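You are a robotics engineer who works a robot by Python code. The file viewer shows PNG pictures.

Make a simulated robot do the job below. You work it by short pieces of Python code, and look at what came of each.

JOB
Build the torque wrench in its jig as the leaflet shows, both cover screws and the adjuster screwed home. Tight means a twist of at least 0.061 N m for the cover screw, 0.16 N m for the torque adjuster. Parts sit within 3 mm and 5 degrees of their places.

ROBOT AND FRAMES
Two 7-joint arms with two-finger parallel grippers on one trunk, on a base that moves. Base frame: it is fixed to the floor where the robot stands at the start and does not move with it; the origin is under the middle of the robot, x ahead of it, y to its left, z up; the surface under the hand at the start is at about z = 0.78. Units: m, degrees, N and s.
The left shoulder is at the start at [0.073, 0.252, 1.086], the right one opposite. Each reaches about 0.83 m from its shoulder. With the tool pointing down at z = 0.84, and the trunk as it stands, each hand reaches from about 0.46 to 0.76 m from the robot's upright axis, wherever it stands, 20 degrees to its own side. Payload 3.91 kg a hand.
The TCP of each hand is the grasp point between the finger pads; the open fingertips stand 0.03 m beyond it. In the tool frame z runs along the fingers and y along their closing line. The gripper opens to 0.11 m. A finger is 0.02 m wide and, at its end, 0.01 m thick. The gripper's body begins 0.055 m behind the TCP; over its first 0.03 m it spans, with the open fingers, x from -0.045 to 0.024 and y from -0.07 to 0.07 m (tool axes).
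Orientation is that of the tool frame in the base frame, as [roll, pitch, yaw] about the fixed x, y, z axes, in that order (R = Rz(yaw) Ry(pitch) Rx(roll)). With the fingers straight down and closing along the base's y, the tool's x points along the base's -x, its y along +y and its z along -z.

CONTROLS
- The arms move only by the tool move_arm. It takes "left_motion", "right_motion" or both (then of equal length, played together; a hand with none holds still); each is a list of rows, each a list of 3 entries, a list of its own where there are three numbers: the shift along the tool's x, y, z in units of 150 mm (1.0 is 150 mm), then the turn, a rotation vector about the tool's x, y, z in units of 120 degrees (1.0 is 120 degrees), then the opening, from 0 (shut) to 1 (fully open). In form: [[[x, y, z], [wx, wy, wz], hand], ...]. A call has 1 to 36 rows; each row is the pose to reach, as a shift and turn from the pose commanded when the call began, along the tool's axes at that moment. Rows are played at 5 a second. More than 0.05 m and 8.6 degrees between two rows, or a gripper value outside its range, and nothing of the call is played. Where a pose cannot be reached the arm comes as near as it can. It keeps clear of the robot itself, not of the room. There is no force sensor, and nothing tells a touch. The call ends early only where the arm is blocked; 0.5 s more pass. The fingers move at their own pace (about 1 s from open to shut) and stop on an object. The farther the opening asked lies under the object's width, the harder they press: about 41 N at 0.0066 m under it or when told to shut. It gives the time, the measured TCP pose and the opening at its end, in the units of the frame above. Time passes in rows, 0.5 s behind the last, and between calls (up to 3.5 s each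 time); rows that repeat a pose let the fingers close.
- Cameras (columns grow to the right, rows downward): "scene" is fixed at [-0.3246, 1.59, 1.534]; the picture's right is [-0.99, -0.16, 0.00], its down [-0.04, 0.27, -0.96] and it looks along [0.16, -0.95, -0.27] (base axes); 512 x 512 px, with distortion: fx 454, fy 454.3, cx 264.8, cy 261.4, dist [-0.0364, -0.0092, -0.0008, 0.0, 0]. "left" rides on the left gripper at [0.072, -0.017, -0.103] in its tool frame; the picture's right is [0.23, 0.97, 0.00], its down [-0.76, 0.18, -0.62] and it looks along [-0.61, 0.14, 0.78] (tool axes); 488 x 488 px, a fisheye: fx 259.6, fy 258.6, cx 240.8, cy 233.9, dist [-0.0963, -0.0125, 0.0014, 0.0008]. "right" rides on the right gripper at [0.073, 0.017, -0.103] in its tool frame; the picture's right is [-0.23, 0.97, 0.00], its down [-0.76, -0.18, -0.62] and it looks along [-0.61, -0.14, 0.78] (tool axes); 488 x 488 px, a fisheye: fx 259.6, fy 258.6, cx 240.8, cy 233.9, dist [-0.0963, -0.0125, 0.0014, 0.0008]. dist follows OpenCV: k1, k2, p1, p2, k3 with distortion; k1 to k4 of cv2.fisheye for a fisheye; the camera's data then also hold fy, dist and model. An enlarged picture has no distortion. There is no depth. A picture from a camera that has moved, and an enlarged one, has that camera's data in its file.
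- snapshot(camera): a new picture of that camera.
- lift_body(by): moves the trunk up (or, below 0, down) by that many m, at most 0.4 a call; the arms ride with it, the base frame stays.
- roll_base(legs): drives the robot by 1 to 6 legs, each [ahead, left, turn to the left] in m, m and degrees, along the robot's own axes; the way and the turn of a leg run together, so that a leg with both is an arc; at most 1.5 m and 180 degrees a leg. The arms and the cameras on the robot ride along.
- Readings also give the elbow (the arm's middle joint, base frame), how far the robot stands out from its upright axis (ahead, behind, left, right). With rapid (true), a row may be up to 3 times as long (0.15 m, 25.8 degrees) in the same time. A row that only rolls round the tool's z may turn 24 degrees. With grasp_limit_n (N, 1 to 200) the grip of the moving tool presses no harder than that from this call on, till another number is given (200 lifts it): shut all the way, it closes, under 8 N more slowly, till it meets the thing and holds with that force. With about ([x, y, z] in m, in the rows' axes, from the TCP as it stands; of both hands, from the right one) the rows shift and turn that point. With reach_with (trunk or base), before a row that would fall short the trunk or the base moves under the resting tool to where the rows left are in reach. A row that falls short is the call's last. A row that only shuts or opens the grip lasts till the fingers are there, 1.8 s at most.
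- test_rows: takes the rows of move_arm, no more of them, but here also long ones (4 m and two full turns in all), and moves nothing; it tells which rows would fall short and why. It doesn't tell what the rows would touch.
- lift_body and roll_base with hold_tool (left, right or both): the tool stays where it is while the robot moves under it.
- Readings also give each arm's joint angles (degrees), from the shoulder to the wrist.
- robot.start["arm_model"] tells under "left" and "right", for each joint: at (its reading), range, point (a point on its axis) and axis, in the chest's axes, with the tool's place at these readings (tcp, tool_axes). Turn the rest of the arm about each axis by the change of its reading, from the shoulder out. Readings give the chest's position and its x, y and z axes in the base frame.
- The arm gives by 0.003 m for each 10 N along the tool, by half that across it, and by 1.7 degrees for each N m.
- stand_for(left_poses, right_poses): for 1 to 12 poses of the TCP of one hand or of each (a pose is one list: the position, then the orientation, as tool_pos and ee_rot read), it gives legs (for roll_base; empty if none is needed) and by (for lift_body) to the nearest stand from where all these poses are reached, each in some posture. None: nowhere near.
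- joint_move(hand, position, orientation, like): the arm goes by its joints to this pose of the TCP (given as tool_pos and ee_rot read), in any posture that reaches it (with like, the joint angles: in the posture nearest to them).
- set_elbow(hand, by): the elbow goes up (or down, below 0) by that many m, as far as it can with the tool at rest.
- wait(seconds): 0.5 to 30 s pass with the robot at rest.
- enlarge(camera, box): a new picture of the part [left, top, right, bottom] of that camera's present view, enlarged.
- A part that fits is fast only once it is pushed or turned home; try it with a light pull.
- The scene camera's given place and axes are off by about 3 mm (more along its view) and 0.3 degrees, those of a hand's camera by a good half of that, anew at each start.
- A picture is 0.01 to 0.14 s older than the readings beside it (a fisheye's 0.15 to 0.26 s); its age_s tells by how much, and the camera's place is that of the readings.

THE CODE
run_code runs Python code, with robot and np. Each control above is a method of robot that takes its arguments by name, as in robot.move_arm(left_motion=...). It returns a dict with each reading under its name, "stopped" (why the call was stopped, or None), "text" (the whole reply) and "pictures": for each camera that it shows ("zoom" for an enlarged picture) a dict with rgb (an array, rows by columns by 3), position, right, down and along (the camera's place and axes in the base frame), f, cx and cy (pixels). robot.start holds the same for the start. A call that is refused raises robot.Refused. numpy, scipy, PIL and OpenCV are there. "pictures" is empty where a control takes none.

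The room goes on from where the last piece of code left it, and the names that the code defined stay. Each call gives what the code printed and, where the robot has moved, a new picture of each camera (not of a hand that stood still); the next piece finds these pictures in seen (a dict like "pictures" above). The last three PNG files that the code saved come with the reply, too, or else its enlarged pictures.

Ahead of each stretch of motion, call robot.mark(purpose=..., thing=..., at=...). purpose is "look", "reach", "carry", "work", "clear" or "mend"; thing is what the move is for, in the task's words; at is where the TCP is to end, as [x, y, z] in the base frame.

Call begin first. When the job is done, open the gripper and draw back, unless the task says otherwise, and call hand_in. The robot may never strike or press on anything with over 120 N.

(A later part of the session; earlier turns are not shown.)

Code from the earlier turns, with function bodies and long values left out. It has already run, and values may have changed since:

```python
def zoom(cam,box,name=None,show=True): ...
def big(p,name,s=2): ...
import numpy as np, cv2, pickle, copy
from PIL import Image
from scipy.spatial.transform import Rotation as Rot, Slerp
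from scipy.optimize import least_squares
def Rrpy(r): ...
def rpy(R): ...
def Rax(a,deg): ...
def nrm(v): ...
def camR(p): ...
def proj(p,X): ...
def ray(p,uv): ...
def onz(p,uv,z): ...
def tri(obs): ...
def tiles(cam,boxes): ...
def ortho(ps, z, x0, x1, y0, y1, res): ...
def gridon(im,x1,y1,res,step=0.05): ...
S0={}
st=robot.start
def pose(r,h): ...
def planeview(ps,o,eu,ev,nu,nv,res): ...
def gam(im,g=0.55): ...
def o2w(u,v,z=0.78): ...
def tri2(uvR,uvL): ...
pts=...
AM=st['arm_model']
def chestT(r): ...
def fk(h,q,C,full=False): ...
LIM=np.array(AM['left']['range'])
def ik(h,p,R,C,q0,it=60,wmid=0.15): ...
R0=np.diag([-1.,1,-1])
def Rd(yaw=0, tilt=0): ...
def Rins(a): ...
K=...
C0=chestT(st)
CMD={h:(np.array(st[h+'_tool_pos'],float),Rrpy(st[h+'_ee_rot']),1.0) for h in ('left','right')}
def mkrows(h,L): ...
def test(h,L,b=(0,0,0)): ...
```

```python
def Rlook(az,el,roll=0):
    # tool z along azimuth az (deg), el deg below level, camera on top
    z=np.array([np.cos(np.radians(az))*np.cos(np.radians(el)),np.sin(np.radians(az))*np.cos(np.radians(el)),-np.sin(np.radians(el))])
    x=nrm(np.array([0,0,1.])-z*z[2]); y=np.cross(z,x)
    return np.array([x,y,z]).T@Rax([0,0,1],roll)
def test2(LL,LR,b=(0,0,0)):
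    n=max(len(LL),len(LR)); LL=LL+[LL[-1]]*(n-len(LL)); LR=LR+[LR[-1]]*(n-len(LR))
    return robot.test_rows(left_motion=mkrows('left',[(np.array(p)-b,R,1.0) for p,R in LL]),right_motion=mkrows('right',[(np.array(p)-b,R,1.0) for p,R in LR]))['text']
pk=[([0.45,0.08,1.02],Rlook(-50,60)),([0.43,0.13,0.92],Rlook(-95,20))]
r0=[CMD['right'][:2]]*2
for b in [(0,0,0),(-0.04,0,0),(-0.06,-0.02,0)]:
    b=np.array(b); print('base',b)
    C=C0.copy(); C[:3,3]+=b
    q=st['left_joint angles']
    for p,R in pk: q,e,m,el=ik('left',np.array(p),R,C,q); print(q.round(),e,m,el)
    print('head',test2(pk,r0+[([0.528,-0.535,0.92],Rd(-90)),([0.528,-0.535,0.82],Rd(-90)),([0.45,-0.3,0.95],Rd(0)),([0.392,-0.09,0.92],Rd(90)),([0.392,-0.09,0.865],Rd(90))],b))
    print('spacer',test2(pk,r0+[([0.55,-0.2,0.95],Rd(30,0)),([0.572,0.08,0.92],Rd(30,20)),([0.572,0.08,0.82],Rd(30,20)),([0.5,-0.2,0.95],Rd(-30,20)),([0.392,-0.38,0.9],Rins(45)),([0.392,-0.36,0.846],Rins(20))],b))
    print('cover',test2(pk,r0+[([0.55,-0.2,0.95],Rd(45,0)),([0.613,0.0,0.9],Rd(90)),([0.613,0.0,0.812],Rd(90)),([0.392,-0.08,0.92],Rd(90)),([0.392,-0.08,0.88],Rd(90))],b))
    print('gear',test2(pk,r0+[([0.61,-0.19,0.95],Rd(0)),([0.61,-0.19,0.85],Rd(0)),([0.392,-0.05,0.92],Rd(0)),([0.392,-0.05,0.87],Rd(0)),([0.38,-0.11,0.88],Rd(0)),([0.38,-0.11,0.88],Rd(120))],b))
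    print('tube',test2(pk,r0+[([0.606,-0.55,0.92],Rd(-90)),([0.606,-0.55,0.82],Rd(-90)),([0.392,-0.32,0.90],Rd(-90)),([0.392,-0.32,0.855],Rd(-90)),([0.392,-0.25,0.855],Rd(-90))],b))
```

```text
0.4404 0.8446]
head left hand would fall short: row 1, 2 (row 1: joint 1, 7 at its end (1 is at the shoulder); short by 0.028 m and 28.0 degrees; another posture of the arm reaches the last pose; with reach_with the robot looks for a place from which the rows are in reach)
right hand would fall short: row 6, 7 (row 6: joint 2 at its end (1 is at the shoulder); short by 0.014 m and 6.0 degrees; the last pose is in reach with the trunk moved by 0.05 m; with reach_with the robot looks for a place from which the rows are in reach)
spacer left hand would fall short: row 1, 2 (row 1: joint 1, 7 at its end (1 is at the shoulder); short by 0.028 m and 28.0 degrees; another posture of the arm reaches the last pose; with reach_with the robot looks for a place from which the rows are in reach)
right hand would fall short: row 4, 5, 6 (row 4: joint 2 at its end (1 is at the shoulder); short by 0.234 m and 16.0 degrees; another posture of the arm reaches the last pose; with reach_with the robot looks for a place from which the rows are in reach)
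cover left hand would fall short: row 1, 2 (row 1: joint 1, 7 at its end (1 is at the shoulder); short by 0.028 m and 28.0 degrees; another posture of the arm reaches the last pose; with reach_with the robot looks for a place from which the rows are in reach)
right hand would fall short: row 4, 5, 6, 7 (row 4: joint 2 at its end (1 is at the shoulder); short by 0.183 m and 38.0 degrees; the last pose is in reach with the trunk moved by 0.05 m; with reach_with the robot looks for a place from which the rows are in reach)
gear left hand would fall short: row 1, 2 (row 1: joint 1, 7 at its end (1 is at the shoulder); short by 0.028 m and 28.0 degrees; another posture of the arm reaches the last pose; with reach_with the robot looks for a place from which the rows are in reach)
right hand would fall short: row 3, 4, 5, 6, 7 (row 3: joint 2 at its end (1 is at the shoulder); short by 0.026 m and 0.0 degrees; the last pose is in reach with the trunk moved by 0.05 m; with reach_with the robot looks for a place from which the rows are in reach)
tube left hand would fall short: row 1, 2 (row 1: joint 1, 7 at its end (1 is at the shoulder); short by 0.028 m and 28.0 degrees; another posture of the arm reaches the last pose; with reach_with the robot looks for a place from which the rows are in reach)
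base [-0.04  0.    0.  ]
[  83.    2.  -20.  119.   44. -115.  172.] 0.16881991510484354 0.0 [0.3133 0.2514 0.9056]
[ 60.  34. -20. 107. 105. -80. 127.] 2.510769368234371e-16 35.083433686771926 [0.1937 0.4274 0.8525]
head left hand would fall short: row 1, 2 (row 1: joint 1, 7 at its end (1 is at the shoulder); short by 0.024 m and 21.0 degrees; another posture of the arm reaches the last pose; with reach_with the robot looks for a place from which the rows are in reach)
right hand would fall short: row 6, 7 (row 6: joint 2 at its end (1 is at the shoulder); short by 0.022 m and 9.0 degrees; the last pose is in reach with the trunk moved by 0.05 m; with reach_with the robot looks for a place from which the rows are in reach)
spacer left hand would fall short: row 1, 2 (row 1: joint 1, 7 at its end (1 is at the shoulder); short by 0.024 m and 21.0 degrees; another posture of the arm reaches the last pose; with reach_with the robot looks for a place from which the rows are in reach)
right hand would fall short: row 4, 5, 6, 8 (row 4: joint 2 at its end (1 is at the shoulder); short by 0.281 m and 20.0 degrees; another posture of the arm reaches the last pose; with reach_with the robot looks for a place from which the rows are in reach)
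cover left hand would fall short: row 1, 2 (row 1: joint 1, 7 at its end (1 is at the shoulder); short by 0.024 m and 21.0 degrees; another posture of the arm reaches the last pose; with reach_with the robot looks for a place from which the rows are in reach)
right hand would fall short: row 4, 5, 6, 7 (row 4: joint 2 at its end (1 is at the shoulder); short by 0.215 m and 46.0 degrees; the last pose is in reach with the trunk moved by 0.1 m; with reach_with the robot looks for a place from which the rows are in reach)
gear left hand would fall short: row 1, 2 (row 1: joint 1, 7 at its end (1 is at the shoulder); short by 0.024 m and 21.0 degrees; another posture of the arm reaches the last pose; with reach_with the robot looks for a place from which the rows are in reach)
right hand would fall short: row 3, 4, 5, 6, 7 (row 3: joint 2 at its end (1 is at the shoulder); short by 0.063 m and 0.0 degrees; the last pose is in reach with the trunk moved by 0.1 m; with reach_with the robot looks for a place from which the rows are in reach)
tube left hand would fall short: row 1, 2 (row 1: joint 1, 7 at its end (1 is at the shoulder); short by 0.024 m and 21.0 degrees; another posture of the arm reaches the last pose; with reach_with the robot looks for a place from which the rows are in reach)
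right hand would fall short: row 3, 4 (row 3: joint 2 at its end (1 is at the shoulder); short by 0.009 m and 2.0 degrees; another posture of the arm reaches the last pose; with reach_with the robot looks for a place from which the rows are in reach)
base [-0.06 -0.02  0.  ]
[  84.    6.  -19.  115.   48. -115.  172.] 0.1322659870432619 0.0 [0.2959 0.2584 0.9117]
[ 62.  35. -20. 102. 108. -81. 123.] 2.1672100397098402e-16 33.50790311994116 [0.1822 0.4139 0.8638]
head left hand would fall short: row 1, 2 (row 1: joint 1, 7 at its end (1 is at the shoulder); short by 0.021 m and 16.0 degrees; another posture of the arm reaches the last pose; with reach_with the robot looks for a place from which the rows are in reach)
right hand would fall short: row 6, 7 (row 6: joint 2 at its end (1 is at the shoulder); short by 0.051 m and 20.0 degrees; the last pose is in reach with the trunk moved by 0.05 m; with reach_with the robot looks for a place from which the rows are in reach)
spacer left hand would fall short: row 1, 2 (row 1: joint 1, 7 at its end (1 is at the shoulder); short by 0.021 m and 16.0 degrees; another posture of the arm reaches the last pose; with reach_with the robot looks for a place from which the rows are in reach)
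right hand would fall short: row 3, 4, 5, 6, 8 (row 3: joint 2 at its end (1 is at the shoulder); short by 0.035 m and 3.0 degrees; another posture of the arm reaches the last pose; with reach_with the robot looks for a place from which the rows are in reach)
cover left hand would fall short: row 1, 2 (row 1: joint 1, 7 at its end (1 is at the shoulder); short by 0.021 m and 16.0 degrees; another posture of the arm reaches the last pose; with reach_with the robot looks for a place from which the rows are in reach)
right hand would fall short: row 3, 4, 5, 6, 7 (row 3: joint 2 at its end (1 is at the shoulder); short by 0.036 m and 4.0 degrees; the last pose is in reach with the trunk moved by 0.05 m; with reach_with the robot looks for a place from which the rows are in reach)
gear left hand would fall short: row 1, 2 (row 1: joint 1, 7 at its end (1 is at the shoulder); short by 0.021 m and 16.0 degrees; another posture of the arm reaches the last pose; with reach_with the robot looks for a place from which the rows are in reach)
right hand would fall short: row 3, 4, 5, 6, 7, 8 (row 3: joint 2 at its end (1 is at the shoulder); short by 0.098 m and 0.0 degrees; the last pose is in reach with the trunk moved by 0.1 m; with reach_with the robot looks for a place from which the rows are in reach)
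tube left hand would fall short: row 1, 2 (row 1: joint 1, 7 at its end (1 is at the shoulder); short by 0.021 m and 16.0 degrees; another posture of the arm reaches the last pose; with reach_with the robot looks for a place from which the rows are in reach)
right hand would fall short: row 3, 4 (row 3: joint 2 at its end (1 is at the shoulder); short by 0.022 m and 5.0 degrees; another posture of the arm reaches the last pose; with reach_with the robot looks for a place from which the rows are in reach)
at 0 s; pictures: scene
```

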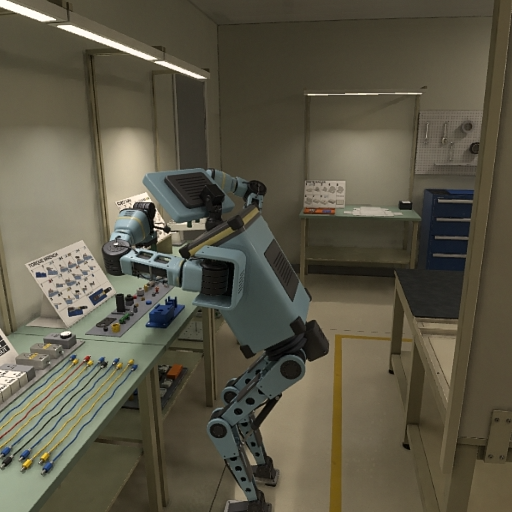

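```python
PL=np.array([0.39,0.10,0.90]); RL=Rlook(-90,15)
qL,e,m,el=ik('left',PL,RL,C0,[60,40,-20,107,105,-80,127]); print(qL.round(),e,m,el, rpy(RL))
for s in np.linspace(0,1,7):
    p,R=fk('left',(1-s)*np.array(st['left_joint angles'])+s*qL,C0); print(p,R[:,2])
PR=np.array([0.528,-0.53,0.93]); RR=Rd(-90)
qR,e,m,el=ik('right',PR,RR,C0,[97,52,-64,72,74,-92,107]); print(qR.round(),e,m,el)
for s in np.linspace(0,1,7):
    p,R=fk('right',(1-s)*np.array(st['right_joint angles'])+s*qR,C0); print(p,R[:,2])
L=[fk('left',(1-s)*np.array(st['left_joint angles'])+s*qL,C0) for s in np.linspace(0,1,12)[1:-1]]+[(PL,RL)]
print(test('left',L))
```

```text
[ 45.  41. -22. 125. 103. -61. 129.] 3.435895398242359e-16 18.59048227189939 [0.1614 0.4612 0.842 ] [180. -75. -90.]
[ 0.4279 -0.0542  1.0535] [-0.0007 -0.0007 -1.    ]
[ 0.422  -0.049   1.0186] [-0.1963 -0.2754 -0.9411]
[ 0.4182 -0.0346  0.9914] [-0.3136 -0.5206 -0.7941]
[ 0.4163 -0.0101  0.967 ] [-0.3325 -0.7175 -0.6121]
[0.4131 0.023  0.943 ] [-0.2642 -0.8558 -0.4447]
[0.405  0.0612 0.9198] [-0.1408 -0.9356 -0.3237]
[0.39 0.1  0.9 ] [ 0.     -0.9659 -0.2588]
[119.  69. -82.  78.  88. -96. 100.] 4.986110727558869e-16 18.578583972008985 [ 0.2219 -0.5511  1.0867]
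[ 0.3489 -0.4072  1.1507] [ 0.0032 -0.0016 -1.    ]
[ 0.3589 -0.4776  1.1235] [ 0.0772  0.1062 -0.9914]
[ 0.3746 -0.5265  1.0754] [ 0.1142  0.1917 -0.9748]
[ 0.4022 -0.5486  1.019 ] [ 0.1103  0.2429 -0.9638]
[ 0.4405 -0.5482  0.9689] [ 0.0744  0.2406 -0.9678]
[ 0.4843 -0.5371  0.9365] [ 0.0283  0.1637 -0.9861]
[ 0.528 -0.53   0.93 ] [ 0.  0. -1.]
every row is in reach
at 0 s; pictures: scene
```

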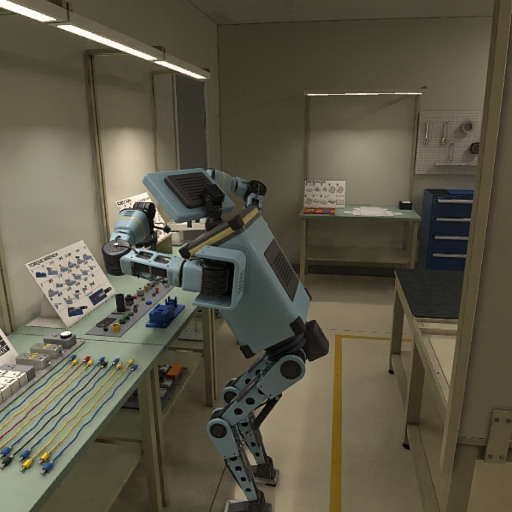

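```python
from scipy.interpolate import PchipInterpolator
from scipy.ndimage import gaussian_filter1d
LAST={'r':st}; LOG=[]
def dense(h,W,blend=0.35):
    P=[CMD[h][0]]+[np.array(w[0],float) for w in W]; Rs=[CMD[h][1]]+[w[1] for w in W]
    G=[CMD[h][2]]
    for w in W: G.append(G[-1] if len(w)<3 or w[2] is None else w[2])
    return P,Rs,G
def plan(h,W,v=0.04,w=7.5,acc=3,sm=0.6,nmin=1,vend=None):
    P,Rs,G=dense(h,W)
    seg=[]
    for i in range(len(P)-1):
        vv=W[i][3] if len(W[i])>3 else v
        d=np.linalg.norm(P[i+1]-P[i]); a=np.degrees(Rot.from_matrix(Rs[i].T@Rs[i+1]).magnitude())
        seg.append(max(d/vv,a/w,1e-3))
    s=np.r_[0,np.cumsum(seg)]; S=s[-1]
    ss=np.linspace(0,S,max(int(S*20),40))
    Pd=np.stack([np.interp(ss,s,np.array(P)[:,k]) for k in range(3)],1)
    Q=Slerp(s,Rot.from_matrix(np.array(Rs)))(np.clip(ss,0,S)).as_quat()
    for i in range(1,len(Q)):
        if Q[i]@Q[i-1]<0: Q[i]*=-1
    Gd=np.interp(ss,s,G)
    if len(W)>1 and sm>0:
        sg=sm/(ss[1]-ss[0]); n=min(int(4*sg)+1,len(ss)-1)
        def f(A):
            B=np.concatenate([2*A[0]-A[n:0:-1],A,2*A[-1]-A[-2:-n-2:-1]]); return gaussian_filter1d(B,sg,axis=0,radius=n)[n:-n]
        Pd=f(Pd); Q=f(Q)
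    ta=min(acc,S**0.5*1.2) ; N=max(int(np.ceil(S+ta)),nmin)
    t=np.linspace(0,1,N*20+1); fa=min(ta/N,0.5)
    vel=np.minimum(1,np.minimum(t,1-t)/fa); u=np.r_[0,np.cumsum((vel[1:]+vel[:-1])/2)]; u=(u/u[-1]*S)[20::20]
    out=[]
    for x in u:
        out.append((np.array([np.interp(x,ss,Pd[:,k]) for k in range(3)]),Rot.from_quat([np.interp(x,ss,Q[:,k]) for k in range(4)]).as_matrix(),float(np.clip(np.interp(x,ss,Gd),0,1))))
    out[-1]=(P[-1],Rs[-1],G[-1])
    return out
def report(r,hs):
    LAST['r']=r; LOG.append({k:v for k,v in r.items() if k!='pictures'})
    if r['stopped']: print('STOPPED:',r['stopped'],'\n',r['text'])
    for h in hs:
        p,R=pose(r,h); pc,Rc,g=CMD[h]
        print(h,'t=%.1f'%r['clock'],p,r[h+'_ee_rot'],'err mm',((p-pc)*1000).round(1),'deg',np.degrees(Rot.from_matrix(R@Rc.T).as_rotvec()).round(2),'w',r[h+'_gripper_width'],'q',np.round(r[h+'_joint angles']).astype(int))
def play(L=None,Rr=None,quiet=False,**kw):
    D={h:x for h,x in (('left',L),('right',Rr)) if x}
    n=max(len(x) for x in D.values())
    for h in D: D[h]=list(D[h])+[D[h][-1]]*(n-len(D[h]))
    k=int(np.ceil(n/36)); cuts=np.linspace(0,n,k+1).round().astype(int)
    for a,b in zip(cuts[:-1],cuts[1:]):
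        r=robot.move_arm(**{h+'_motion':mkrows(h,D[h][a:b]) for h in D},**kw)
        for h in D: CMD[h]=(np.array(D[h][b-1][0],float),D[h][b-1][1],D[h][b-1][2])
        if r['stopped']: break
    if quiet and not r['stopped']: LAST['r']=r
    else: report(r,D.keys())
    return r
def go(h,W,hold=0,kw={},**k):
    L=plan(h,W,**k); L+= [L[-1]]*hold
    return play(L,None,**kw) if h=='left' else play(None,L,**kw)
def op(w): return float(np.clip(w/0.11,0,1))
Lw=[fk('left',(1-s)*np.array(st['left_joint angles'])+s*qL,C0) for s in (1/3,2/3)]+[(PL,RL)]
robot.mark(purpose='clear',thing='jig',at=PL.tolist())
r=go('left',Lw)
print(r['text'])
c=r['pictures']['left']; p,R=pose(r,'left'); print(R.T@(c['position']-p)); print(R.T@camR(c))
```

```text
left t=4.2 [0.3877 0.1001 0.8993] [179.5, -74.8, -89.2] err mm [-2.3  0.1 -0.7] deg [0.2  0.13 0.32] w 0.1099 q [ 59  56 -45 126 116 -42 122]
clock: 4.2
left_tool_pos: [0.3877, 0.1001, 0.8993]
left_ee_rot: [179.5, -74.8, -89.2]
left_gripper_width: 0.1099
left_joint angles: [59.1, 56.3, -44.7, 126.1, 116.1, -42.1, 121.6]
left_elbow: [0.1861, 0.5183, 0.9195]
right_tool_pos: [0.3482, -0.4078, 1.1488]
right_ee_rot: [-179.9, 0.0, -180.0]
right_gripper_width: 0.1101
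right_joint angles: [36.3, 117.9, 22.8, 112.7, 127.5, -102.6, 31.3]
right_elbow: [0.0849, -0.5424, 1.2557]
left joints allow a turn about the tool's z of: [300.0, -90.0]
trunk travel left (down, up): [-0.35, 0.164]
robot x, y, heading: [-0.0005, -0.0024, -0.2]
stands out: [0.458, 0.306, 0.595, 0.62]
chest position: [0.0566, -0.0003, 1.097]
chest axes: [[0.8599, 0.0, -0.5104], [0.0, 1.0, 0.0], [0.5104, 0.0, 0.8599]]
Traceback (most recent call last):
  File "code13", line 63, in <module>
    c=r['pictures']['left']; p,R=pose(r,'left'); print(R.T@(c['position']-p)); print(R.T@camR(c))
      ~~~~~~~~~~~~~^^^^^^^^
KeyError: 'left'
at 4 s; pictures: scene, left
```

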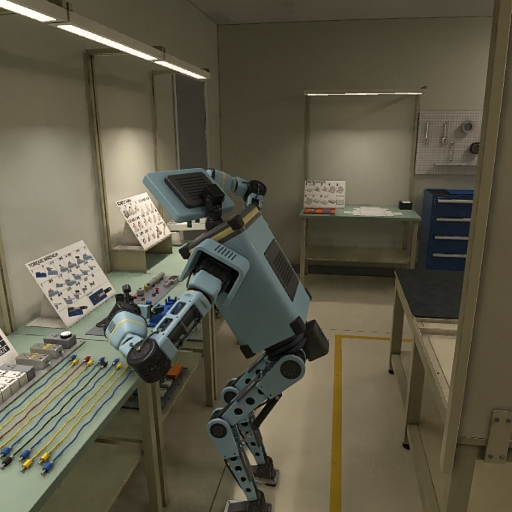

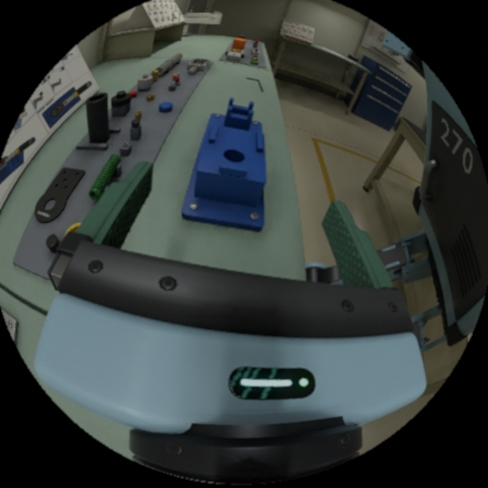

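```python
r=LAST['r']
c=seen['left']; p,R=pose(r,'left'); print(R.T@(c['position']-p)); print(R.T@camR(c))
for i in range(3):
    s=robot.snapshot(camera='left'); print(s['pictures']['left']['position'], s['pictures']['left']['along'], [k for k in s.keys()])
print(fk('left',r['left_joint angles'],chestT(r))[0],fk('left',r['left_joint angles'],C0)[0])
robot.mark(purpose='reach',thing='wrench head',at=PR.tolist())
r=robot.joint_move(hand='right',position=PR.tolist(),orientation=[float(x) for x in rpy(RR)],like=[97,58,-60,76,76,-92,100])
CMD['right']=(PR.copy(),RR.copy(),1.0)
report(r,['right','left'])
c=robot.snapshot(camera='right')['pictures']['right']; p,R=pose(r,'right'); print(R.T@(c['position']-p)); print(R.T@camR(c))
print(fk('right',r['right_joint angles'],chestT(r))[0],fk('right',r['right_joint angles'],C0)[0])
print(r['text'])
```

```text
[ 0.0727 -0.0173 -0.1038]
[[ 0.2271 -0.7629 -0.6054]
 [ 0.9739  0.1773  0.1419]
 [-0.001  -0.6218  0.7832]]
[0.4048 0.1813 0.9966] [-0.1404 -0.5979 -0.7892] ['stopped', 'text', 'taken', 'pictures']
[0.4048 0.1813 0.9966] [-0.1404 -0.5979 -0.7892] ['stopped', 'text', 'taken', 'pictures']
[0.4048 0.1813 0.9966] [-0.1404 -0.5979 -0.7892] ['stopped', 'text', 'taken', 'pictures']
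[0.3882 0.0991 0.8993] [0.3867 0.0992 0.8989]
right t=7.8 [ 0.5277 -0.5302  0.9297] [180.0, 0.0, 90.2] err mm [-0.3 -0.2 -0.3] deg [ 0.  -0.   0.2] w 0.1101 q [ 108   67  -65   78   82 -102   99]
left t=7.8 [0.3882 0.0989 0.8989] [179.9, -74.8, -89.7] err mm [-1.8 -1.1 -1.1] deg [0.2  0.03 0.2 ] w 0.1099 q [ 60  56 -45 126 116 -42 122]
[ 0.0721  0.0187 -0.1047]
[[-0.2293 -0.7619 -0.6058]
 [ 0.9733 -0.1787 -0.1437]
 [ 0.0013 -0.6226  0.7826]]
[ 0.5274 -0.5305  0.9313] [ 0.5273 -0.5307  0.9321]
clock: 7.8
left_tool_pos: [0.3882, 0.0989, 0.8989]
left_ee_rot: [179.9, -74.8, -89.7]
left_gripper_width: 0.1099
left_joint angles: [59.7, 56.5, -44.8, 126.2, 116.2, -42.1, 121.8]
left_elbow: [0.1873, 0.5165, 0.9207]
right_tool_pos: [0.5277, -0.5302, 0.9297]
right_ee_rot: [180.0, 0.0, 90.2]
right_gripper_width: 0.1101
right_joint angles: [107.6, 67.4, -64.9, 78.4, 82.3, -101.5, 99.0]
right_elbow: [0.2234, -0.5507, 1.0616]
trunk travel left (down, up): [-0.35, 0.164]
robot x, y, heading: [-0.0005, -0.0024, -0.2]
stands out: [0.598, 0.306, 0.595, 0.616]
chest position: [0.0555, -0.0, 1.0965]
chest axes: [[0.859, 0.0, -0.512], [0.0, 1.0, 0.0], [0.512, 0.0, 0.859]]
at 8 s; pictures: scene, right
```

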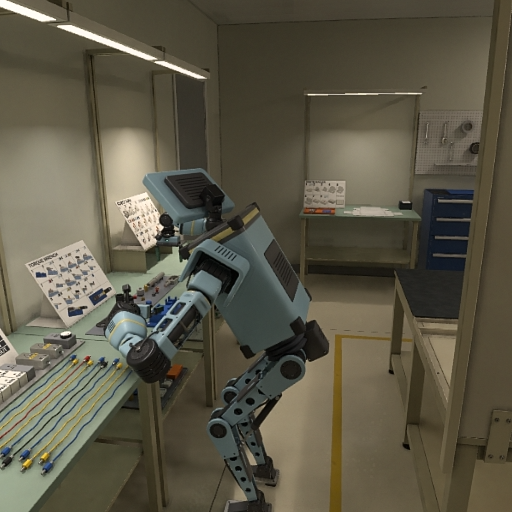

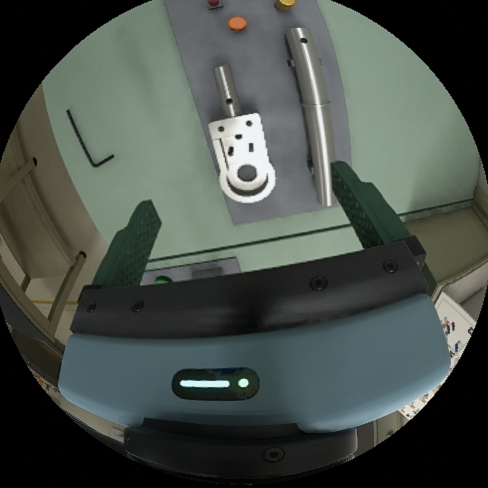

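```python
c=robot.snapshot(camera='left')['pictures']['left']; print(c['position'],c['along'],c['right'])
def zat(cam,X,half=42,n=1):
    c=robot.snapshot(camera=cam)['pictures'][cam]; uv=proj(c,np.array(X,float)); W=c['rgb'].shape[0]
    u=int(np.clip(round(uv[0]),half,W-half)); v=int(np.clip(round(uv[1]),half,W-half))
    ps=[zoom(cam,[u-half,v-half,u+half,v+half]) for _ in range(n)]
    p=ps[0]
    if n>1: p['rgb']=np.mean([q['rgb'] for q in ps],0).round().astype(np.uint8)
    return p
a=zat('right',[0.528,-0.54,0.80],55); big(a,'z1.png'); print({k:v for k,v in a.items() if k!='rgb'})
b=zat('right',[0.528,-0.48,0.80],42); big(b,'z2.png'); print({k:v for k,v in b.items() if k!='rgb'})
d=zat('left',[0.392,-0.08,0.82],60); big(d,'z3.png')
```

```text
[0.4055 0.1808 0.9973] [-0.1398 -0.5963 -0.7905] [-0.9734 -0.0634  0.22  ]
{'position': array([ 0.5461, -0.458 ,  1.0344]), 'right': array([ 0.9741, -0.2259, -0.0013]), 'down': array([-0.1761, -0.7625,  0.6226]), 'along': array([-0.1416, -0.6063, -0.7826]), 'f': 932.1, 'cx': 238.5, 'cy': 592.6, 'age_s': 0.192}
{'position': array([ 0.5461, -0.458 ,  1.0344]), 'right': array([ 0.9741, -0.2259, -0.0013]), 'down': array([-0.1761, -0.7625,  0.6226]), 'along': array([-0.1416, -0.6063, -0.7826]), 'f': 877.6, 'cx': 309.4, 'cy': 847.2, 'age_s': 0.192}
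at 8 s; pictures: z1.png, z2.png, z3.png
```

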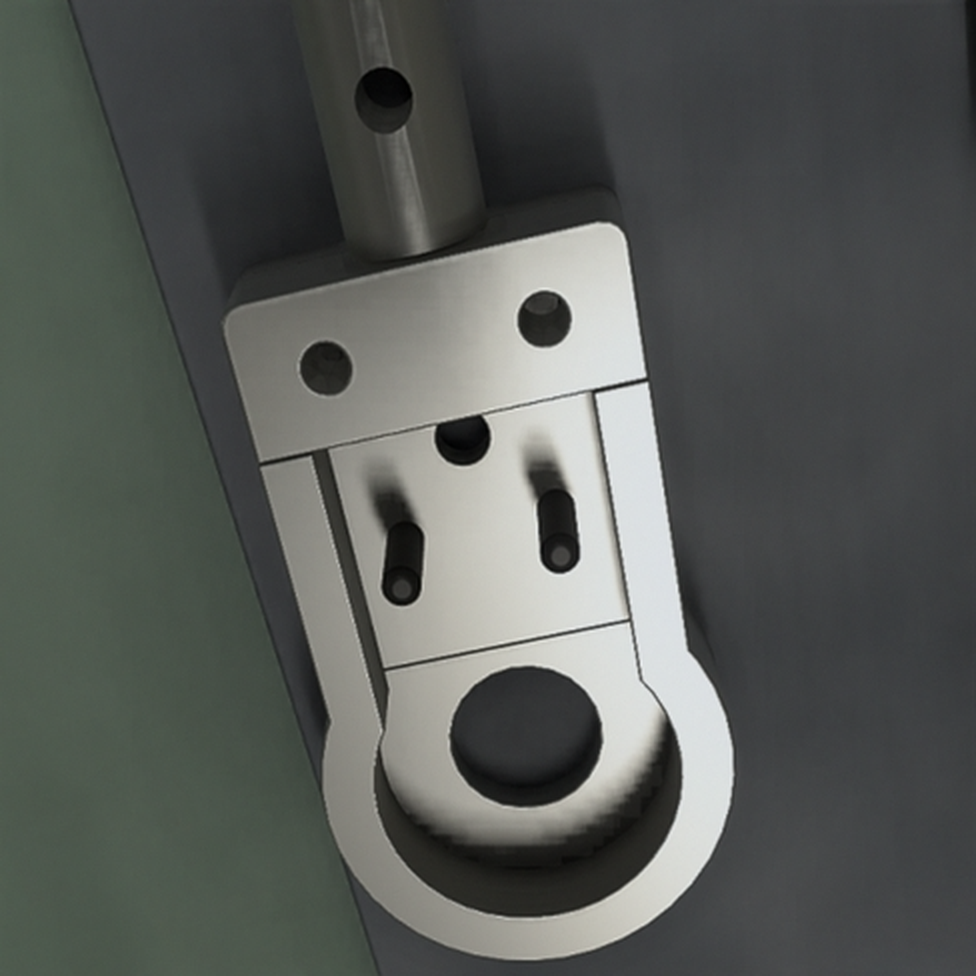

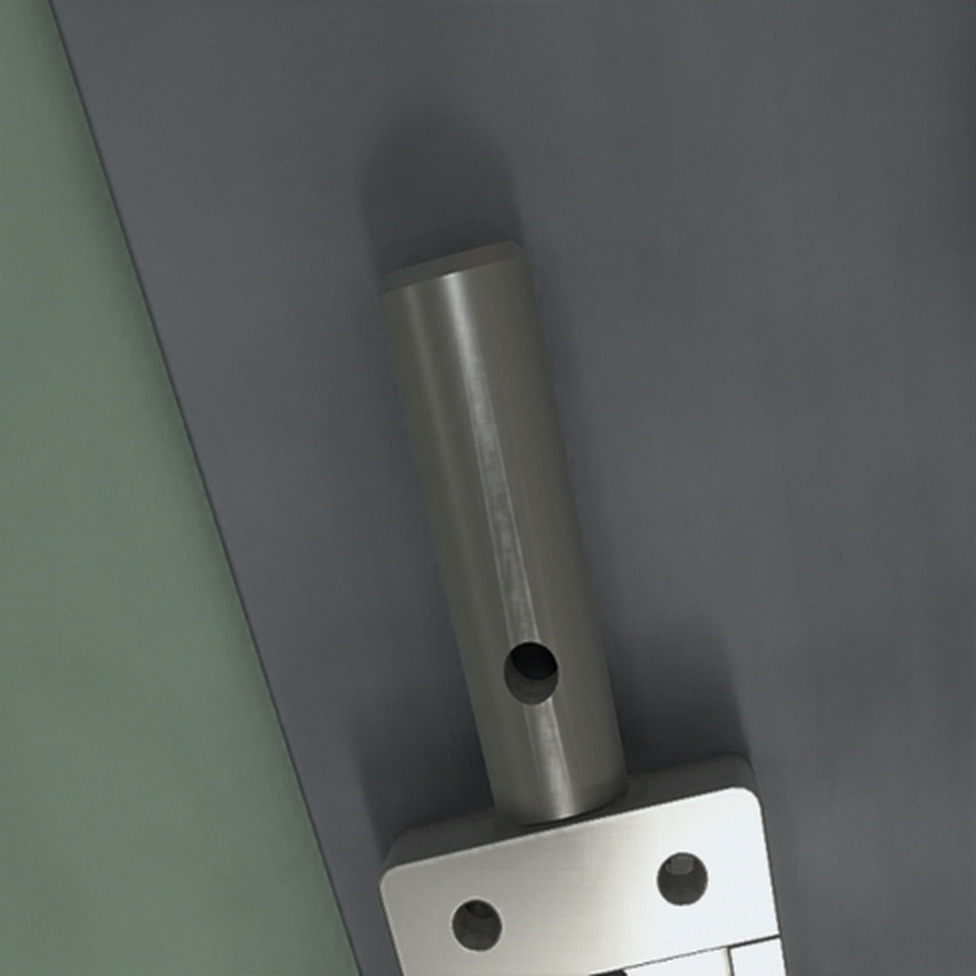

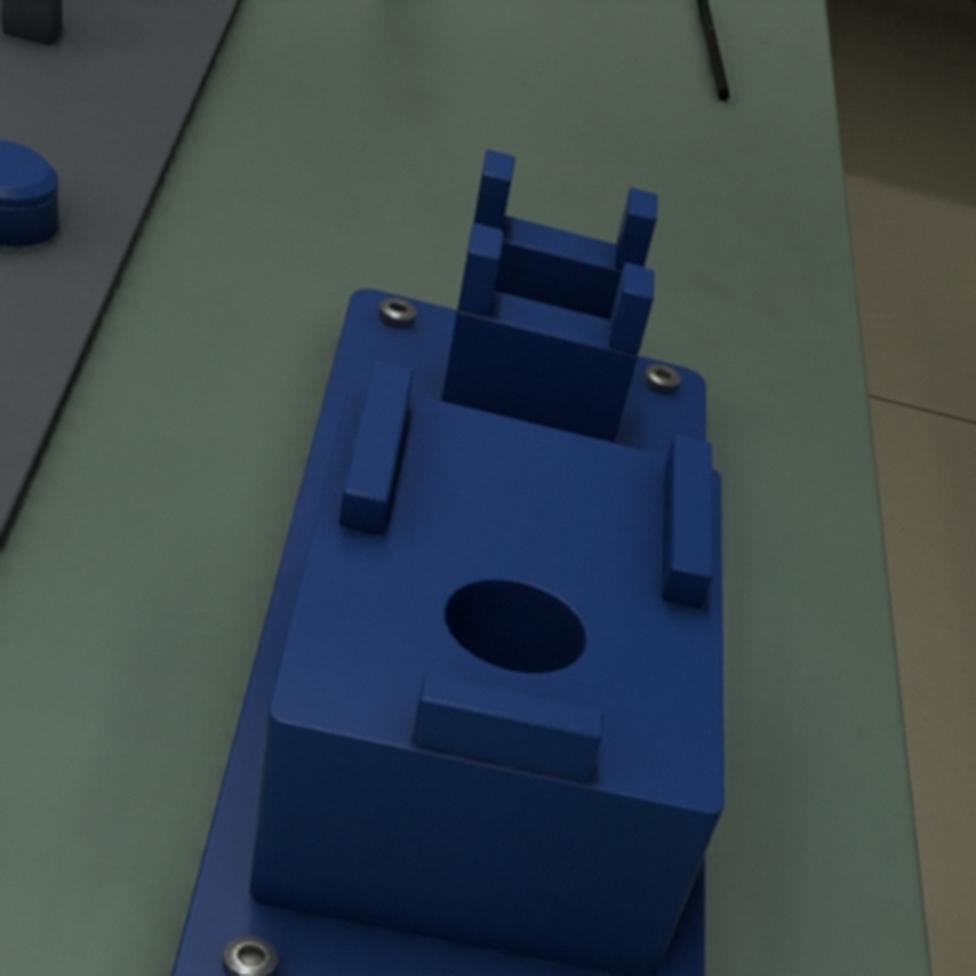

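```python
from scipy.ndimage import map_coordinates, gaussian_filter
def adj(p,d):
    q=dict(p); R=camR(p); q['position']=p['position']+R@np.array(d[:3])*1e-3
    R2=R@Rot.from_rotvec(np.radians(d[3:6])).as_matrix(); q['right'],q['down'],q['along']=R2.T
    return q
def setpose(p,pos,R):
    q=dict(p); q['position']=np.array(pos,float); q['right'],q['down'],q['along']=R.T; return q
def basis(n):
    n=nrm(n); a=nrm(np.cross([0,1,0],n)) if abs(n[1])<0.9 else nrm(np.cross(n,[0,0,1])); return a,np.cross(n,a)
def circ(c,r,n=(0,0,1),a0=0,a1=360,N=48):
    a,b=basis(n); t=np.radians(np.linspace(a0,a1,N)); return np.array(c)+r*(np.cos(t)[:,None]*a+np.sin(t)[:,None]*b)
def arc(c,r,n,toward,half,N=24):
    n=nrm(n); a=np.array(toward,float); a=nrm(a-n*(a@n)); b=np.cross(n,a); t=np.radians(np.linspace(-half,half,N))
    return np.array(c)+r*(np.cos(t)[:,None]*a+np.sin(t)[:,None]*b)
def line(a,b,N=16): return np.linspace(np.array(a,float),np.array(b,float),N)
def sil(p,a,b,r,N=12):
    a=np.array(a,float);b=np.array(b,float); n=nrm(b-a); v=p['position']-a; v-=n*(v@n); D=np.linalg.norm(v); v/=D; w=np.cross(n,v)
    k=r/D; return [line(a+r*(k*v+s*np.sqrt(1-k*k)*w),b+r*(k*v+s*np.sqrt(1-k*k)*w),N) for s in (1,-1)]
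def prep(p,sg=0.9):
    if '_g' not in p: p['_g']=[gaussian_filter(np.sqrt(p['rgb'][...,k].astype(float)+4)*16,sg) for k in range(3)]
    return p['_g']
def edges(p,curves,search,thr=1.5):
    G=prep(p); out=[]; H,W=G[0].shape; t=np.arange(-search-1,search+1.01,0.25)
    for cv in curves:
        uv=proj(p,cv); d=np.gradient(uv,axis=0); n=np.stack([-d[:,1],d[:,0]],1); n/=np.linalg.norm(n,axis=1,keepdims=True)+1e-9
        tg=np.stack([n[:,1],-n[:,0]],1)
        g=0
        for k in range(3):
            v=0
            for o in (-1,0,1):
                S=uv[:,None]+o*tg[:,None]+t[None,:,None]*n[:,None]; v=v+map_coordinates(G[k],[S[...,1],S[...,0]],order=1,mode='nearest')/3
            g=g+(gaussian_filter1d(v,1.5,axis=1,order=1)*4)**2/3
        g=np.sqrt(g); pk=np.zeros_like(g); pk[:,1:-1]=(g[:,1:-1]>=g[:,2:])&(g[:,1:-1]>=g[:,:-2])
        sc=g*pk*np.exp(-0.5*(t/(search*0.9))**2); i=np.clip(sc.argmax(1),1,len(t)-2); j=np.arange(len(i))
        y0,y1,y2=g[j,i-1],g[j,i],g[j,i+1]; off=t[i]+0.25*np.clip(0.5*(y0-y2)/(y0-2*y1+y2-1e-9),-1,1)
        ok=(y1>thr)&(sc[j,i]>0)&(uv[:,0]>3)&(uv[:,0]<W-4)&(uv[:,1]>3)&(uv[:,1]<H-4)
        out.append((uv+off[:,None]*n,n,ok*np.minimum(1,y1/(thr*4))))
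    return out
def efit(fn,x0,searches=(6,4,2.5,2),prior=None,verbose=True,thr=1.5):
    # fn(x)-> list of (pic,[curves])
    x=np.array(x0,float)
    for s in searches:
        E=[edges(p,cs,s,thr) for p,cs in fn(x)]
        Ec=[(np.concatenate([e[0] for e in ee]),np.concatenate([e[1] for e in ee]),np.concatenate([e[2] for e in ee])) for ee in E]
        def res(y):
            r=[((proj(p,np.concatenate(cs))-e[0])*e[1]).sum(1)*e[2] for (p,cs),e in zip(fn(y),Ec)]
            if prior is not None:
                pr=np.asarray(prior(y)); r.append(np.repeat(pr/5,25))
            return np.concatenate(r)
        sol=least_squares(res,x,loss='cauchy',f_scale=max(0.5,s/5),x_scale='jac',max_nfev=25); x=sol.x
    r=res(x); 
    if verbose:
        try: sd=np.sqrt(np.diag(np.linalg.inv(sol.jac.T@sol.jac)))
        except: sd=None
        print('fit',x.round(2),'\n sd',None if sd is None else sd.round(2),'medres %.2f'%np.median(np.abs(r[r!=0])))
    return x
def draw(p,curves=(),s=2,g=0.6,crop=None,col=(255,0,255),pts=()):
    im=p['rgb']; x0=y0=0
    if crop is not None:
        c=proj(p,np.array(crop[0],float)); hh=crop[1]; H,W=im.shape[:2]; x0=int(np.clip(c[0]-hh,0,W-2*hh)); y0=int(np.clip(c[1]-hh,0,H-2*hh)); im=im[y0:y0+2*hh,x0:x0+2*hh]
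    im=gam(cv2.resize(im,None,fx=s,fy=s,interpolation=cv2.INTER_CUBIC),g).copy()
    for cv in curves:
        uv=(proj(p,cv)-[x0,y0]+0.5)*s-0.5
        for u in uv:
            if np.abs(u).max()<1e4: cv2.circle(im,(int(round(u[0]*16)),int(round(u[1]*16))),20,col,-1,cv2.LINE_AA,4)
    return im
def save(name,*ims):
    H=max(i.shape[0] for i in ims); Image.fromarray(np.hstack([np.pad(i,((0,H-i.shape[0]),(0,0),(0,0))) for i in ims])).save(name)
def px(u,v,s=2): return np.array([(u+0.5)/s-0.5,(v+0.5)/s-0.5])
V1={'a':a,'b':b,'fing':tiles('right',[[85,190,185,290],[320,150,420,250]]),'tube':[zat('right',[0.606,y,0.80],50) for y in (-0.45,-0.52,-0.59)]}
for n,uv in {'h1':(326,368),'h2':(544,319),'cornerL':(224,310),'cornerR':(623,218),'sideL':(260,464),'sideR':(648,381),'inL':(312,456),'inR':(594,392),'ringTip':(545,959),'ringL':(322,780),'ringR':(734,770)}.items(): print(n,onz(a,px(*uv),0.8006))
for n,uv in {'post1':(401,588),'post2':(560,556)}.items(): print(n,onz(a,px(*uv),0.8006),onz(a,px(*uv),0.803))
for n,uv in {'sel':(463,438),'hole':(526,736),'p1':(405,538),'p2':(556,505)}.items(): print(n,onz(a,px(*uv),0.786),onz(a,px(*uv),0.788))
hs=[t for t in S0['right'] if (np.abs(proj(t,np.array([0.528,-0.54,0.8]))-244)<200).all()]; print(len(hs))
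save('z1.png',*[draw(t) for t in hs[:2]])
```

```text
h1 [ 0.5143 -0.5141  0.8006]
h2 [ 0.5406 -0.5147  0.8006]
cornerL [ 0.5045 -0.5053  0.8006]
cornerR [ 0.5516 -0.5062  0.8006]
sideL [ 0.5034 -0.523   0.8006]
sideR [ 0.5513 -0.5242  0.8006]
inL [ 0.5098 -0.5236  0.8006]
inR [ 0.5448 -0.524   0.8006]
ringTip [ 0.523  -0.6001  0.8006]
ringL [ 0.4991 -0.5654  0.8006]
ringR [ 0.5541 -0.5766  0.8006]
post1 [ 0.5163 -0.5419  0.8006] [ 0.5166 -0.5411  0.803 ]
post2 [ 0.5369 -0.5425  0.8006] [ 0.537  -0.5416  0.803 ]
sel [ 0.5272 -0.5299  0.786 ] [ 0.5273 -0.5293  0.788 ]
hole [ 0.5264 -0.572   0.786 ] [ 0.5266 -0.5711  0.788 ]
p1 [ 0.5167 -0.5407  0.786 ] [ 0.5169 -0.54    0.788 ]
p2 [ 0.5372 -0.541   0.786 ] [ 0.5372 -0.5403  0.788 ]
3
at 8 s; pictures: z1.png
```

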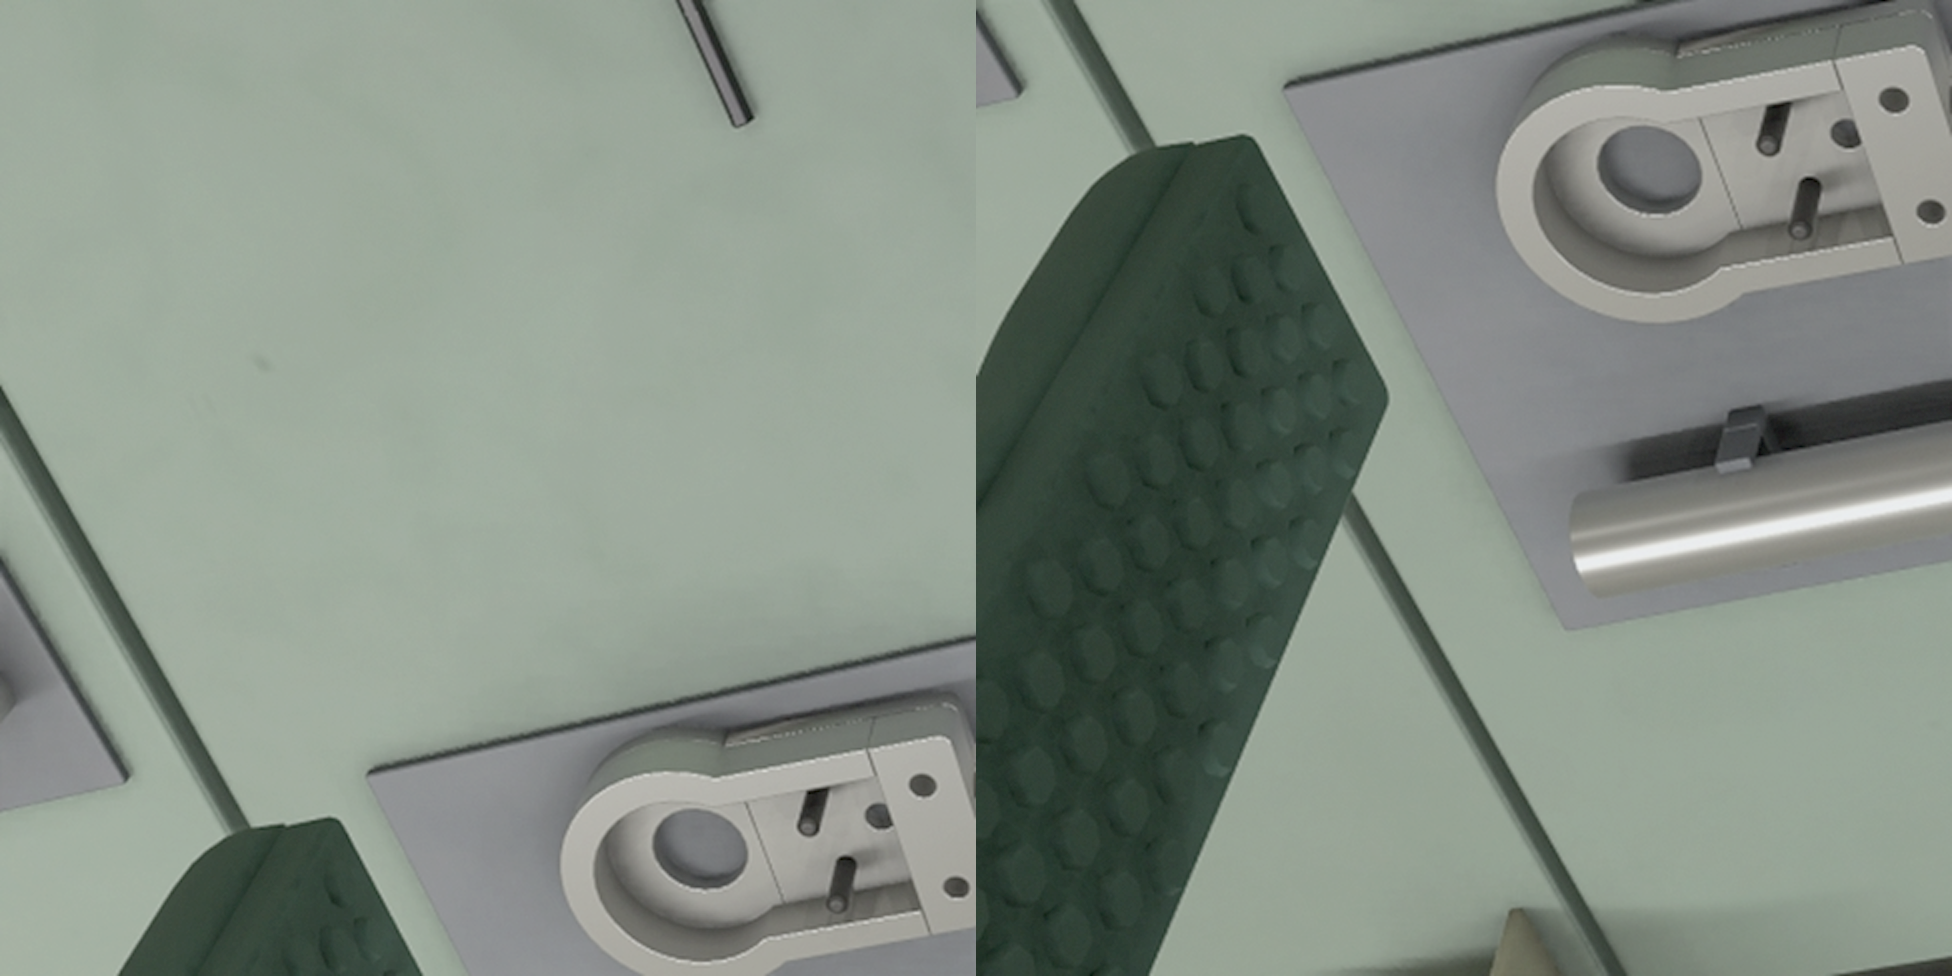

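```python
def frame(x,y,z,yaw,rx=0,ry=0):
    R=Rot.from_rotvec(np.radians([rx,ry,0])).as_matrix()@Rax([0,0,1],yaw); o=np.array([x,y,z])*1e-3
    return lambda c: np.asarray(c,float)*1e-3@R.T+o
HD=dict(Ro=28,Ri=21,hw=24,hi=17.5,u1=48,u2=66,us=57.5,vs=13.2,rs=3.1,usel=42,rsel=3.4,dep=14.5,up=31,vp=10.3,rp=2.3,hp=3,rg=10.2,rt=9,zt=10,upin=82,rpin=3.5,ut=118)
def headcurves(p,F,D,parts='top floor post tang'):
    o=F([0,0,0]); Rm=np.array([F(e*1000)-o for e in np.eye(3)]).T; cam=(p['position']-o)@Rm*1000; pc={'position':cam}; cs=[]
    if 'top' in parts:
        cs+=[arc([0,0,0],D['Ro'],[0,0,1],[-1,0,0],115,40),arc([0,0,0],D['Ri'],[0,0,1],[-1,0,0],115,40),line([D['u2'],-20,0],[D['u2'],20,0]),line([D['u1'],-22,0],[D['u1'],22,0])]
        for s in (1,-1): cs+=[line([17,s*D['hw'],0],[62,s*D['hw'],0]),line([14,s*D['hi'],0],[46,s*D['hi'],0]),circ([D['us'],s*D['vs'],0],D['rs'],N=20)]
    if 'floor' in parts:
        cs+=[circ([0,0,-D['dep']],D['rg'],N=36),arc([D['usel'],0,-D['dep']],D['rsel'],[0,0,1],[-1,0,0],100,14)]
    if 'post' in parts:
        for s in (1,-1):
            c=np.array([D['up'],s*D['vp'],0]); cs+=sil(pc,c+[0,0,-D['dep']+3],c+[0,0,D['hp']-2],D['rp'],8)+[arc(c+[0,0,D['hp']-1],D['rp'],[0,0,1],c-cam,70,8)]
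    if 'tang' in parts:
        cs+=sil(pc,[D['u2']+5,0,-D['zt']],[D['ut']-4,0,-D['zt']],D['rt'],16)
        h=circ([D['upin'],0,0],D['rpin'],N=20); h[:,2]=-D['zt']+np.sqrt(D['rt']**2-h[:,1]**2); cs.append(h)
    return [F(c) for c in cs]
def best(ts,X): return max(ts,key=lambda t:-np.abs(proj(t,np.array(X))-t['rgb'].shape[0]/2).max())
t0=best(S0['right'],[0.528,-0.535,0.8]); t1=best(S0['left'],[0.528,-0.535,0.8])
keys=[k for k in HD if k not in('ut',)]
def fn(x):
    D=dict(HD); D.update(zip(keys,x[4:4+len(keys)])); F=frame(*x[:4]); d0=x[-12:-6]; d1=x[-6:]
    P=[(V1['a'],'top floor post'),(V1['b'],'tang'),(adj(t0,d0),'top floor post tang'),(adj(t1,d1),'top')]
    return [(p,headcurves(p,F,D,k)) for p,k in P]
prep(t0);prep(t1)
x0=np.r_[526.4,-572,800.6,88.9,[HD[k] for k in keys],np.zeros(12)]
sg=np.array([1.5,1.5,1.5,.2,.2,.2]*2)
x=efit(fn,x0,searches=(7,5,3,2,2),prior=lambda y:np.r_[y[-12:]/sg,(y[2]-800.6)/0.7])
HD.update(zip(keys,x[4:4+len(keys)])); print({k:round(v,2) for k,v in HD.items()}); head0=x[:4]
o=fn(x); save('z1.png',draw(*o[0]),draw(*o[2])); save('z2.png',draw(*o[1]),draw(*o[3]))
```

```text
code17:18: RuntimeWarning: invalid value encountered in sqrt
  h=circ([D['upin'],0,0],D['rpin'],N=20); h[:,2]=-D['zt']+np.sqrt(D['rt']**2-h[:,1]**2); cs.append(h)
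fit [ 526.48 -571.44  802.08   88.92   27.92   20.85   23.91   17.41   48.7    66.23   57.39   13.1     2.98   42.26    3.48   14.12   31.28   10.08    2.41
    4.45   10.69    8.45    9.93   82.6     3.15    0.49    0.09   -3.15    0.01   -0.05   -0.06    0.45    0.29   -0.64    0.01   -0.15   -0.08] 
 sd [0.11 0.57 1.17 0.07 0.15 0.12 0.13 0.11 0.27 0.34 0.3  0.1  0.05 0.28 0.12 0.2  0.19 0.07 0.05 0.27 0.08 0.1  1.25 0.45 0.06 1.1  1.13 1.94 0.12 0.12 0.11
 1.4  1.24 1.36 0.17 0.13 0.14] medres 0.15
{'Ro': np.float64(27.92), 'Ri': np.float64(20.85), 'hw': np.float64(23.91), 'hi': np.float64(17.41), 'u1': np.float64(48.7), 'u2': np.float64(66.23), 'us': np.float64(57.39), 'vs': np.float64(13.1), 'rs': np.float64(2.98), 'usel': np.float64(42.26), 'rsel': np.float64(3.48), 'dep': np.float64(14.12), 'up': np.float64(31.28), 'vp': np.float64(10.08), 'rp': np.float64(2.41), 'hp': np.float64(4.45), 'rg': np.float64(10.69), 'rt': np.float64(8.45), 'zt': np.float64(9.93), 'upin': np.float64(82.6), 'rpin': np.float64(3.15), 'ut': 118}
at 8 s; pictures: z1.png, z2.png
```

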